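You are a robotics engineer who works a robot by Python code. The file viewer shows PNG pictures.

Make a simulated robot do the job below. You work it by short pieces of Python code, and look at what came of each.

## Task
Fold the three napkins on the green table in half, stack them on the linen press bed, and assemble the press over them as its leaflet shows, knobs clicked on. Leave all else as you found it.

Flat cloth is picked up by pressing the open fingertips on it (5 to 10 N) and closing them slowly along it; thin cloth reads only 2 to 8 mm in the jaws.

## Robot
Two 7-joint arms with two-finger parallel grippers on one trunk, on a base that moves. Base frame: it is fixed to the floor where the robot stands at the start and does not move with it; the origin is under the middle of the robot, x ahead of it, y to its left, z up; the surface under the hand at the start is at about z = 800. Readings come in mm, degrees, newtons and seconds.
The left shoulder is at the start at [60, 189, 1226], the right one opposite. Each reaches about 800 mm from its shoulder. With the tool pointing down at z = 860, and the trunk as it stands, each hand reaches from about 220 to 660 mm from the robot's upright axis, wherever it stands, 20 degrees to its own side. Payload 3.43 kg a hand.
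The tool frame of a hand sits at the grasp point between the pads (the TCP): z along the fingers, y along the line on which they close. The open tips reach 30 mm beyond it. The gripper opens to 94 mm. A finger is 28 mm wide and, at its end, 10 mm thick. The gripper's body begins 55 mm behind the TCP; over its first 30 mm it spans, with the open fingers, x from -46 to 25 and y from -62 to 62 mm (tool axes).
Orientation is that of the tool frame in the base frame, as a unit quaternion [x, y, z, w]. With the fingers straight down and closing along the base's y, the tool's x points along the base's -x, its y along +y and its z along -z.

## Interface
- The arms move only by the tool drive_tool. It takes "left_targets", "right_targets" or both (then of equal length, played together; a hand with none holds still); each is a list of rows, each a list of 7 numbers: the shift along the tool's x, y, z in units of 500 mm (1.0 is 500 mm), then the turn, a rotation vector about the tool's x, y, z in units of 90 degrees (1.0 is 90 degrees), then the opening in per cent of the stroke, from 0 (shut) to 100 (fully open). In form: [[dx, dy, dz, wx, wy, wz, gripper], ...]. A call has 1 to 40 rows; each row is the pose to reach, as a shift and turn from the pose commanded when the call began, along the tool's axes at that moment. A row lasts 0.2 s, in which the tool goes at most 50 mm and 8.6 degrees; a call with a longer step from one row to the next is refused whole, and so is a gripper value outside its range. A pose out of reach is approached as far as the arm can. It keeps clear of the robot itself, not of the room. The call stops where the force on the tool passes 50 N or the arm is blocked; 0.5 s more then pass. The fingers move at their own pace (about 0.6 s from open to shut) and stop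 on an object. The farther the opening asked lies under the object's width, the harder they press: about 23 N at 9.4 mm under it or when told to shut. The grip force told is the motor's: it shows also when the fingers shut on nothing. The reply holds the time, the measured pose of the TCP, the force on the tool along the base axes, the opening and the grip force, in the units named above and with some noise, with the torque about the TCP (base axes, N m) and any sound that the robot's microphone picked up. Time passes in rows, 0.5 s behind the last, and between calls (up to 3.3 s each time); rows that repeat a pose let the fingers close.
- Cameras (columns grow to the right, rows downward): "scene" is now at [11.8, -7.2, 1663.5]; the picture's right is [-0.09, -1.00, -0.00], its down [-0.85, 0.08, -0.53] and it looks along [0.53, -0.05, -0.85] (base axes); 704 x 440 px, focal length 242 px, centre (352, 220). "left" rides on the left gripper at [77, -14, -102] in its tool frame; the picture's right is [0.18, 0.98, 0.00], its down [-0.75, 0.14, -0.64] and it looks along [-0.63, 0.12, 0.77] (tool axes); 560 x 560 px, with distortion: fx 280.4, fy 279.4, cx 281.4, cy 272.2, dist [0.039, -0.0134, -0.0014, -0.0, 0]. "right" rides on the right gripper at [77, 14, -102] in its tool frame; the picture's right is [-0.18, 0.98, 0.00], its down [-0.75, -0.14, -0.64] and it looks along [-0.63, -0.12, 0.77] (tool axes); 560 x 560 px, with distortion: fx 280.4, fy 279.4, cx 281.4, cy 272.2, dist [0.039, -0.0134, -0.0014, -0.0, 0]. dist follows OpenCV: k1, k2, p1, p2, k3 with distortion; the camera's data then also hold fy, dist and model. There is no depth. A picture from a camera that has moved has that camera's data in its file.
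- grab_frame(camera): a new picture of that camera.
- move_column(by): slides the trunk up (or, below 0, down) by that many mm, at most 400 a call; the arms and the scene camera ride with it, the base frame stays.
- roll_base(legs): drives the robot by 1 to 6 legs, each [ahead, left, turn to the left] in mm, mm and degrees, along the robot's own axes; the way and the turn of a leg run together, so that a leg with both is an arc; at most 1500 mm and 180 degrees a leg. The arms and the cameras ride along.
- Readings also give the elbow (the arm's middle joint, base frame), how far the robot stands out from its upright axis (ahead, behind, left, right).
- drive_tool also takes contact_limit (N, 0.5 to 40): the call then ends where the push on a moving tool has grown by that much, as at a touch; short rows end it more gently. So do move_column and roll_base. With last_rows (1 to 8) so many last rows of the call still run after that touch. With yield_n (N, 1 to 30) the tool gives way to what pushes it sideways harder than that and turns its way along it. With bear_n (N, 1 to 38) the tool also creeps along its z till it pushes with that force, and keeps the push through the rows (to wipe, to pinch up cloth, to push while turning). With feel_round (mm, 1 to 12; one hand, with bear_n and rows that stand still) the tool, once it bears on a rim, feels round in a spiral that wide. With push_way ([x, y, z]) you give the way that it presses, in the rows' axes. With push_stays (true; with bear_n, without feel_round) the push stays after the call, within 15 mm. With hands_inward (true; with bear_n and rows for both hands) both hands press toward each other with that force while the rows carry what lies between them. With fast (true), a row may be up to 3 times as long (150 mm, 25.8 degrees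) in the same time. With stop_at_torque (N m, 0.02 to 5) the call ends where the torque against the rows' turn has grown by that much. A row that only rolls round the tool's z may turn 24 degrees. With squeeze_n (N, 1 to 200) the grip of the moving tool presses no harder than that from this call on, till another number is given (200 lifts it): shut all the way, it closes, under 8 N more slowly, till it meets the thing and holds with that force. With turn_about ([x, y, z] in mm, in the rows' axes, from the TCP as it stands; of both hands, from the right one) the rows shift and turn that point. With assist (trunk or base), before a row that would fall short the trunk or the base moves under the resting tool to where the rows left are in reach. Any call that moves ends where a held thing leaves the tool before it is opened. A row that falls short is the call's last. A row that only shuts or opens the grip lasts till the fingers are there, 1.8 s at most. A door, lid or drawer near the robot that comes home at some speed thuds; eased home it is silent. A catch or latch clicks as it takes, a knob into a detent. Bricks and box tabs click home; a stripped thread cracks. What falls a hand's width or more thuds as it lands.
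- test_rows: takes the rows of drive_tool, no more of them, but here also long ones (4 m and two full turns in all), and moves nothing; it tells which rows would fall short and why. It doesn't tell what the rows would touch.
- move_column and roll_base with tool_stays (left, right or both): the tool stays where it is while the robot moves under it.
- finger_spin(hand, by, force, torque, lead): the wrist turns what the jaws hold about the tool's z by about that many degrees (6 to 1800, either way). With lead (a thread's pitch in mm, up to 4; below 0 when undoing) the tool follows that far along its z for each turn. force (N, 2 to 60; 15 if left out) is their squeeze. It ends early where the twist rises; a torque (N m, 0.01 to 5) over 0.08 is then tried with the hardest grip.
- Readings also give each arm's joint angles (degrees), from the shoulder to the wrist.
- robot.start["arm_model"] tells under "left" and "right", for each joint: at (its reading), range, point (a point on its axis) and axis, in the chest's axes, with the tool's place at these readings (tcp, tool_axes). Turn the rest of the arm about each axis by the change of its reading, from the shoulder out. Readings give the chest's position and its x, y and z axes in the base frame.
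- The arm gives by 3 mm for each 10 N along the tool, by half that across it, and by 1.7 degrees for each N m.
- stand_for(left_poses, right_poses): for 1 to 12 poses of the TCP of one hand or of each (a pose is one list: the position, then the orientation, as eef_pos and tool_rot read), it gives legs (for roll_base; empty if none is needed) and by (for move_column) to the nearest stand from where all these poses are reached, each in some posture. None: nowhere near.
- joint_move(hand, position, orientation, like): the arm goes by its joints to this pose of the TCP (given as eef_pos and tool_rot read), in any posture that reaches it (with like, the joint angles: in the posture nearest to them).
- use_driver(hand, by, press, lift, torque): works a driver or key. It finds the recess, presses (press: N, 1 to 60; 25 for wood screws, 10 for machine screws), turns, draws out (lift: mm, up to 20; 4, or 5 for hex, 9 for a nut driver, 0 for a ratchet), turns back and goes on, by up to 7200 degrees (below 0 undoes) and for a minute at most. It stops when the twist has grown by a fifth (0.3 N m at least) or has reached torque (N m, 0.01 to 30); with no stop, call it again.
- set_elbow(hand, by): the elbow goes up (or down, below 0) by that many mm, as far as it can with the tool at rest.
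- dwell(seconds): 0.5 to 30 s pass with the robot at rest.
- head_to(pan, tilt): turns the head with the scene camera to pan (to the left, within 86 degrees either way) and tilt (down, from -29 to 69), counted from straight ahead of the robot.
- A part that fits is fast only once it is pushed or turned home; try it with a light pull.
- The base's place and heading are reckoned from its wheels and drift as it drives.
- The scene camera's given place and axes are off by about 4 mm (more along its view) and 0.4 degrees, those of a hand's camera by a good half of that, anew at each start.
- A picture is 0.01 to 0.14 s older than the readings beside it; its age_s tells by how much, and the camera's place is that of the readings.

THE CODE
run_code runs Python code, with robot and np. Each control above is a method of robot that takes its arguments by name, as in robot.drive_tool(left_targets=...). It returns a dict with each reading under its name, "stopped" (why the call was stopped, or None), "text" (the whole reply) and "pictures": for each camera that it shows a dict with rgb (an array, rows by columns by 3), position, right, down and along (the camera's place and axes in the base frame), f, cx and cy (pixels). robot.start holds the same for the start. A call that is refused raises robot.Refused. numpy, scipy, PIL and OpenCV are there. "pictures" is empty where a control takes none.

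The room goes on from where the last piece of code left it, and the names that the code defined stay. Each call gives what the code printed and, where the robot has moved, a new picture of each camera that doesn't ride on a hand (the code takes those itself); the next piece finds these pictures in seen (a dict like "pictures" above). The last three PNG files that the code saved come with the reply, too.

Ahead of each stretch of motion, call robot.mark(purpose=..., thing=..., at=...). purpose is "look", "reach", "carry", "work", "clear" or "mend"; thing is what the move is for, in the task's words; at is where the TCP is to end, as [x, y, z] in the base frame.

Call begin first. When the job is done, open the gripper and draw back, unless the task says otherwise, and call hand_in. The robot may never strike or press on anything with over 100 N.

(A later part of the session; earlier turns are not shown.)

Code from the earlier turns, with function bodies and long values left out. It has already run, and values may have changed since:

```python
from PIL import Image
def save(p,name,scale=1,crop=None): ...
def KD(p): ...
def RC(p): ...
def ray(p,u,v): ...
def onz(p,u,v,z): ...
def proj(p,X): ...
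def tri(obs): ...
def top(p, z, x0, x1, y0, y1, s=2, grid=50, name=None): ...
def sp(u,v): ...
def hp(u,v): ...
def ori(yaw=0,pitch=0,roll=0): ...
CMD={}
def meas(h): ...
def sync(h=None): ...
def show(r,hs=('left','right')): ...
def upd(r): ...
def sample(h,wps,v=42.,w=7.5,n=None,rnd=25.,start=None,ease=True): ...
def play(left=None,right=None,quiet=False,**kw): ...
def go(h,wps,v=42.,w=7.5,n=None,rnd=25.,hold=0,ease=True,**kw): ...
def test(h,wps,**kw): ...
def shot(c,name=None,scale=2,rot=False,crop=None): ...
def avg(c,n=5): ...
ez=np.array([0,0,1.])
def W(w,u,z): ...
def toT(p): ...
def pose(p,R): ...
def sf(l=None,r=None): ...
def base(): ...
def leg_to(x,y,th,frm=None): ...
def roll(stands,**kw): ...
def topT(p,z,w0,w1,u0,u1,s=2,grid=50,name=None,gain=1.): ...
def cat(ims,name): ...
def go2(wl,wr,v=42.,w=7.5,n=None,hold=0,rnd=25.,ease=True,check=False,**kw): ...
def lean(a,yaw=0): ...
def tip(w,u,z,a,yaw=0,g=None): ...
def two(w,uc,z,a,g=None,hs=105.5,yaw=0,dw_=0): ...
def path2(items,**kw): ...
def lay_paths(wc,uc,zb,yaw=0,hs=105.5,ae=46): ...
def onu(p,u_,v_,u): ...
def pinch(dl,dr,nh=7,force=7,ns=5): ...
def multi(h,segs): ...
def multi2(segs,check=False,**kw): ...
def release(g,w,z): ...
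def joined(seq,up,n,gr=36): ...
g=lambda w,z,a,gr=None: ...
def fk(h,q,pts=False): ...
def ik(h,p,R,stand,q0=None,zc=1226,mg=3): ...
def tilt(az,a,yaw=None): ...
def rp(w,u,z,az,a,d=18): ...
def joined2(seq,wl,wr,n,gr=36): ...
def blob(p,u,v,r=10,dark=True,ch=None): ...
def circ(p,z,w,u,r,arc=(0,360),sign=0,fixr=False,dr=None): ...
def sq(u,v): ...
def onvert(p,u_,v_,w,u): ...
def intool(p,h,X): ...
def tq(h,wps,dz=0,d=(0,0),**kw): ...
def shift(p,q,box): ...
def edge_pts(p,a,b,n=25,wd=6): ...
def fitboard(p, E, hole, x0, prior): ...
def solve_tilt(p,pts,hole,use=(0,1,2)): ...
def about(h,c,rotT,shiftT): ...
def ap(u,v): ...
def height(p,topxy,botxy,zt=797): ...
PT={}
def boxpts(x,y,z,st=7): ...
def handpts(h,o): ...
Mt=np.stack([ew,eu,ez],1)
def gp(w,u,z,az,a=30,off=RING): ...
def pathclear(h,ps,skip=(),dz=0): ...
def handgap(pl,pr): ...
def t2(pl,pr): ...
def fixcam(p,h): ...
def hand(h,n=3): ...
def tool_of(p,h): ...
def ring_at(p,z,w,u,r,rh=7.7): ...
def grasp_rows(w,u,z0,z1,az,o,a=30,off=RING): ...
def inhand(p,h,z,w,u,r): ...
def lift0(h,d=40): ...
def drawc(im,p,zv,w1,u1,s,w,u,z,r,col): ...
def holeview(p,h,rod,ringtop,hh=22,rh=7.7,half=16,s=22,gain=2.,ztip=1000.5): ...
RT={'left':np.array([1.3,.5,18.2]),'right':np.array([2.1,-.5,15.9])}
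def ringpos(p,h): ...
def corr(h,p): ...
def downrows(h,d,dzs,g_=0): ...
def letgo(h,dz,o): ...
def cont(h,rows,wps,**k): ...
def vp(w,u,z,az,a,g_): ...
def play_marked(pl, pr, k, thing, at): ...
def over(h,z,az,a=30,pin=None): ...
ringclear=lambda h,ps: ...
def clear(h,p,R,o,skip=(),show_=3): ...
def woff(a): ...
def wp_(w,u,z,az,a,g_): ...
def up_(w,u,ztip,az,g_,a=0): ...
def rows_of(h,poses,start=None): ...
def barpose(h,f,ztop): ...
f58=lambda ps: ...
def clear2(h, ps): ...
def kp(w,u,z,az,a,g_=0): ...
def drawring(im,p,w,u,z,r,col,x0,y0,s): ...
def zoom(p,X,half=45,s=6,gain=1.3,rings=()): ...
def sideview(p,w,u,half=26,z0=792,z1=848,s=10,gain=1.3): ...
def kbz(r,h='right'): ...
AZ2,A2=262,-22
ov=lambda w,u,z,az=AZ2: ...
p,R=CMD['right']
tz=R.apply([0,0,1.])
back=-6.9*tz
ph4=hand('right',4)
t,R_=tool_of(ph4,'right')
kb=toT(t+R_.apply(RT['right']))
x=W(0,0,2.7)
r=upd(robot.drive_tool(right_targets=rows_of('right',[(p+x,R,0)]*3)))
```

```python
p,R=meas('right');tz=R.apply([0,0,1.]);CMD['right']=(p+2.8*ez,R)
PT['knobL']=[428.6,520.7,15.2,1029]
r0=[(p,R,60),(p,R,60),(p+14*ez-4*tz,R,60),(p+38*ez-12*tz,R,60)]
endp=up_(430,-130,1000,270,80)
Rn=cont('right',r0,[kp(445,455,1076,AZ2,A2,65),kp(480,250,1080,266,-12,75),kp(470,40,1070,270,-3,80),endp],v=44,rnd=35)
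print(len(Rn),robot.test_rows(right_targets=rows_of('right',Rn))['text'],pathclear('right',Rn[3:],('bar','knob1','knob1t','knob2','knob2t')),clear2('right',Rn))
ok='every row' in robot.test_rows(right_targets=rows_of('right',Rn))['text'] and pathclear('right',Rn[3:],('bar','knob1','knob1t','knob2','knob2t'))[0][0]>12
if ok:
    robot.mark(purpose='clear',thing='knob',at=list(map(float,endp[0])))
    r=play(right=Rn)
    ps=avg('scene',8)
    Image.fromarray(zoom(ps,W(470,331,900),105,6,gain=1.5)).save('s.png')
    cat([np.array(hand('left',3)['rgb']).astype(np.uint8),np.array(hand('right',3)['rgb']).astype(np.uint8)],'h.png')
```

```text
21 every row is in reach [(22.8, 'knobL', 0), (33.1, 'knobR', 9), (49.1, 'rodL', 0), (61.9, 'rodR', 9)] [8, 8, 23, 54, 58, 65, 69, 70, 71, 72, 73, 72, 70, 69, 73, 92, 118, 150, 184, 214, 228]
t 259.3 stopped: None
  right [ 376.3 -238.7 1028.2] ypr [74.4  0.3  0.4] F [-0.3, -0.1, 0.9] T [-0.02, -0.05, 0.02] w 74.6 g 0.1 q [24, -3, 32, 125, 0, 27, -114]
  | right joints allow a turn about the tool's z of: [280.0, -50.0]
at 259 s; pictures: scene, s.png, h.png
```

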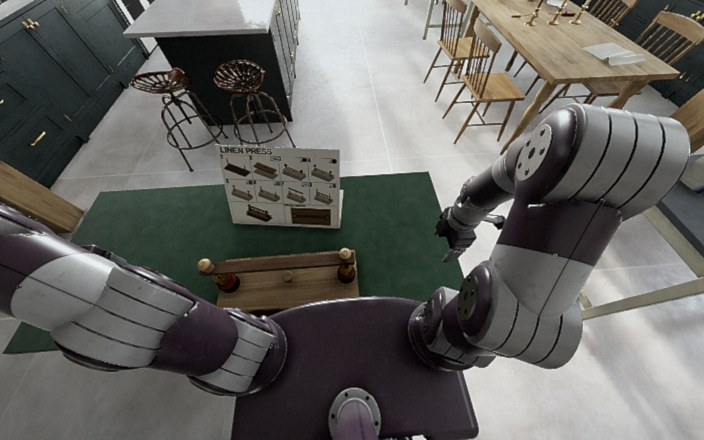

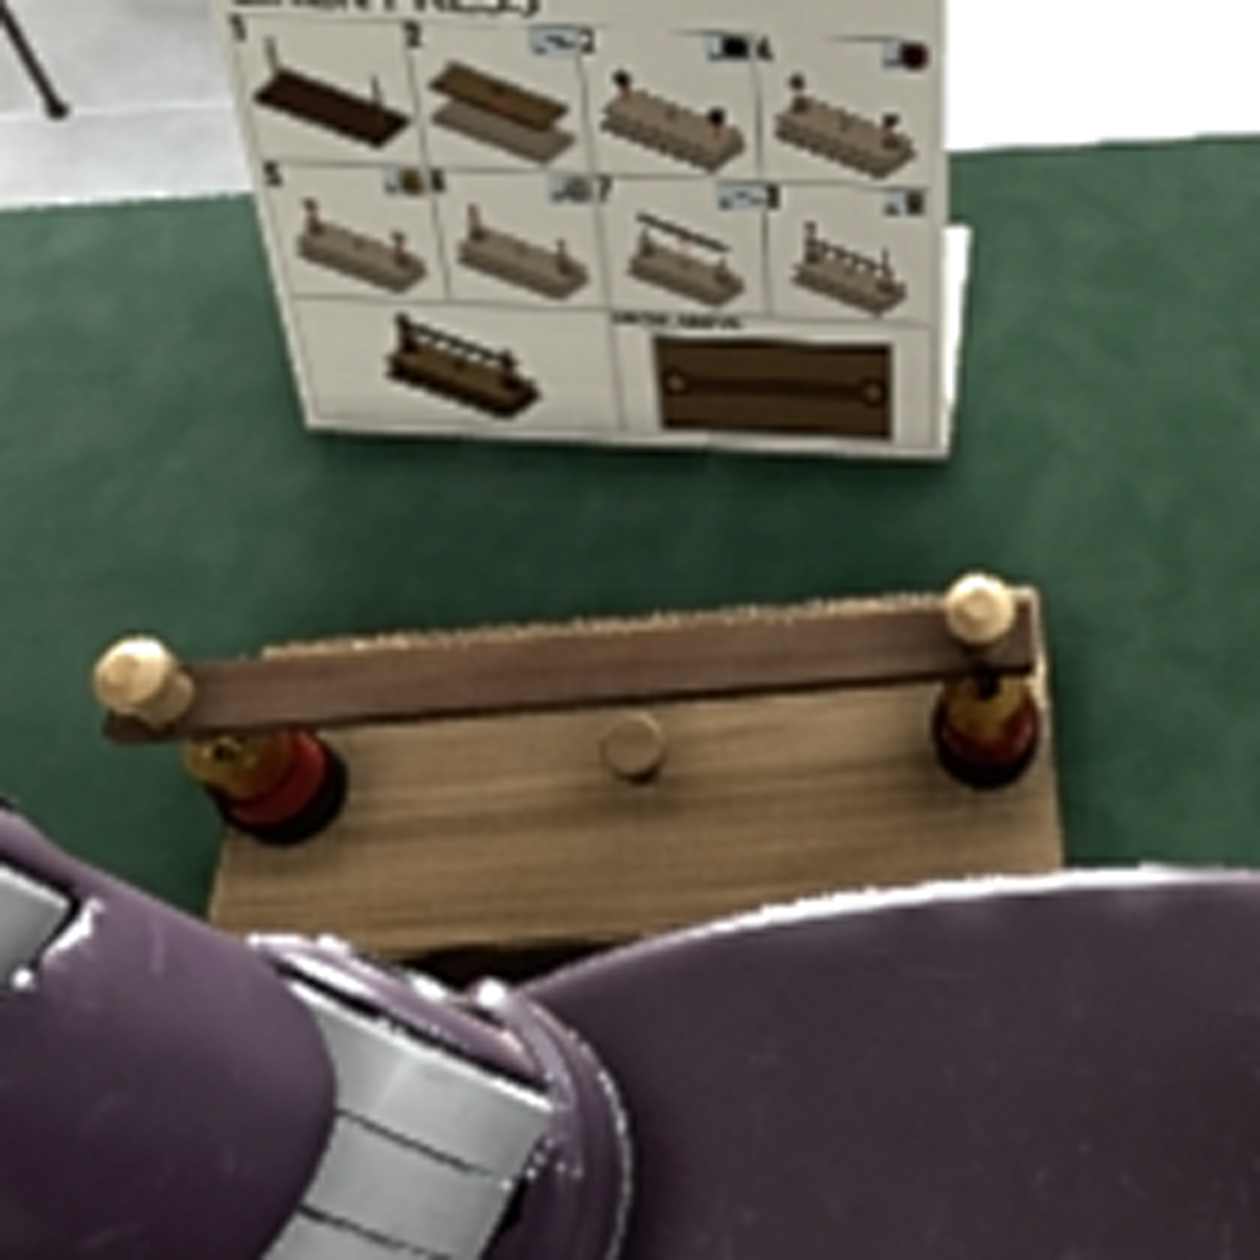

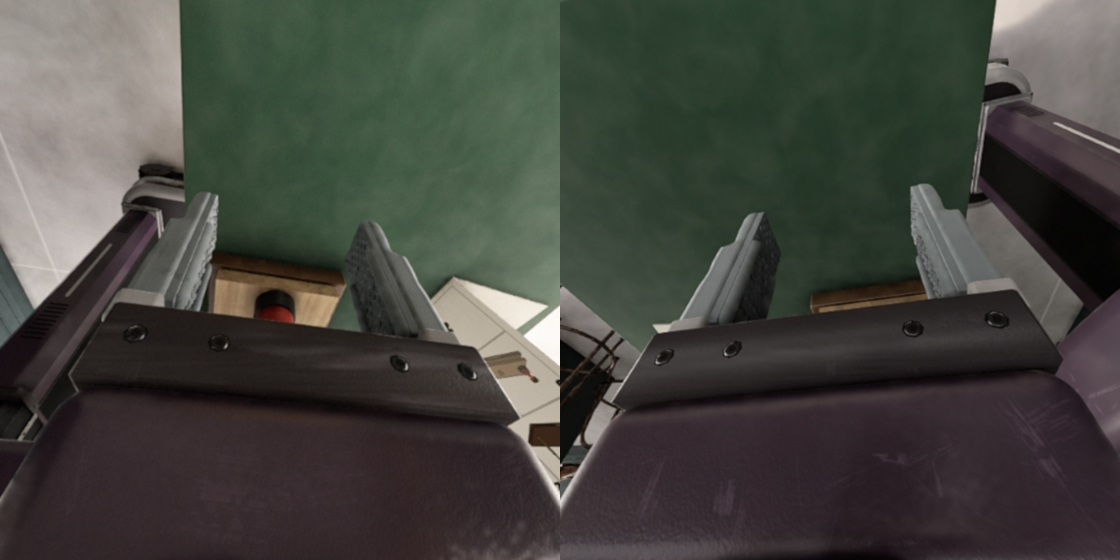

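Request:
hand_in()

```text
Handed in.
```

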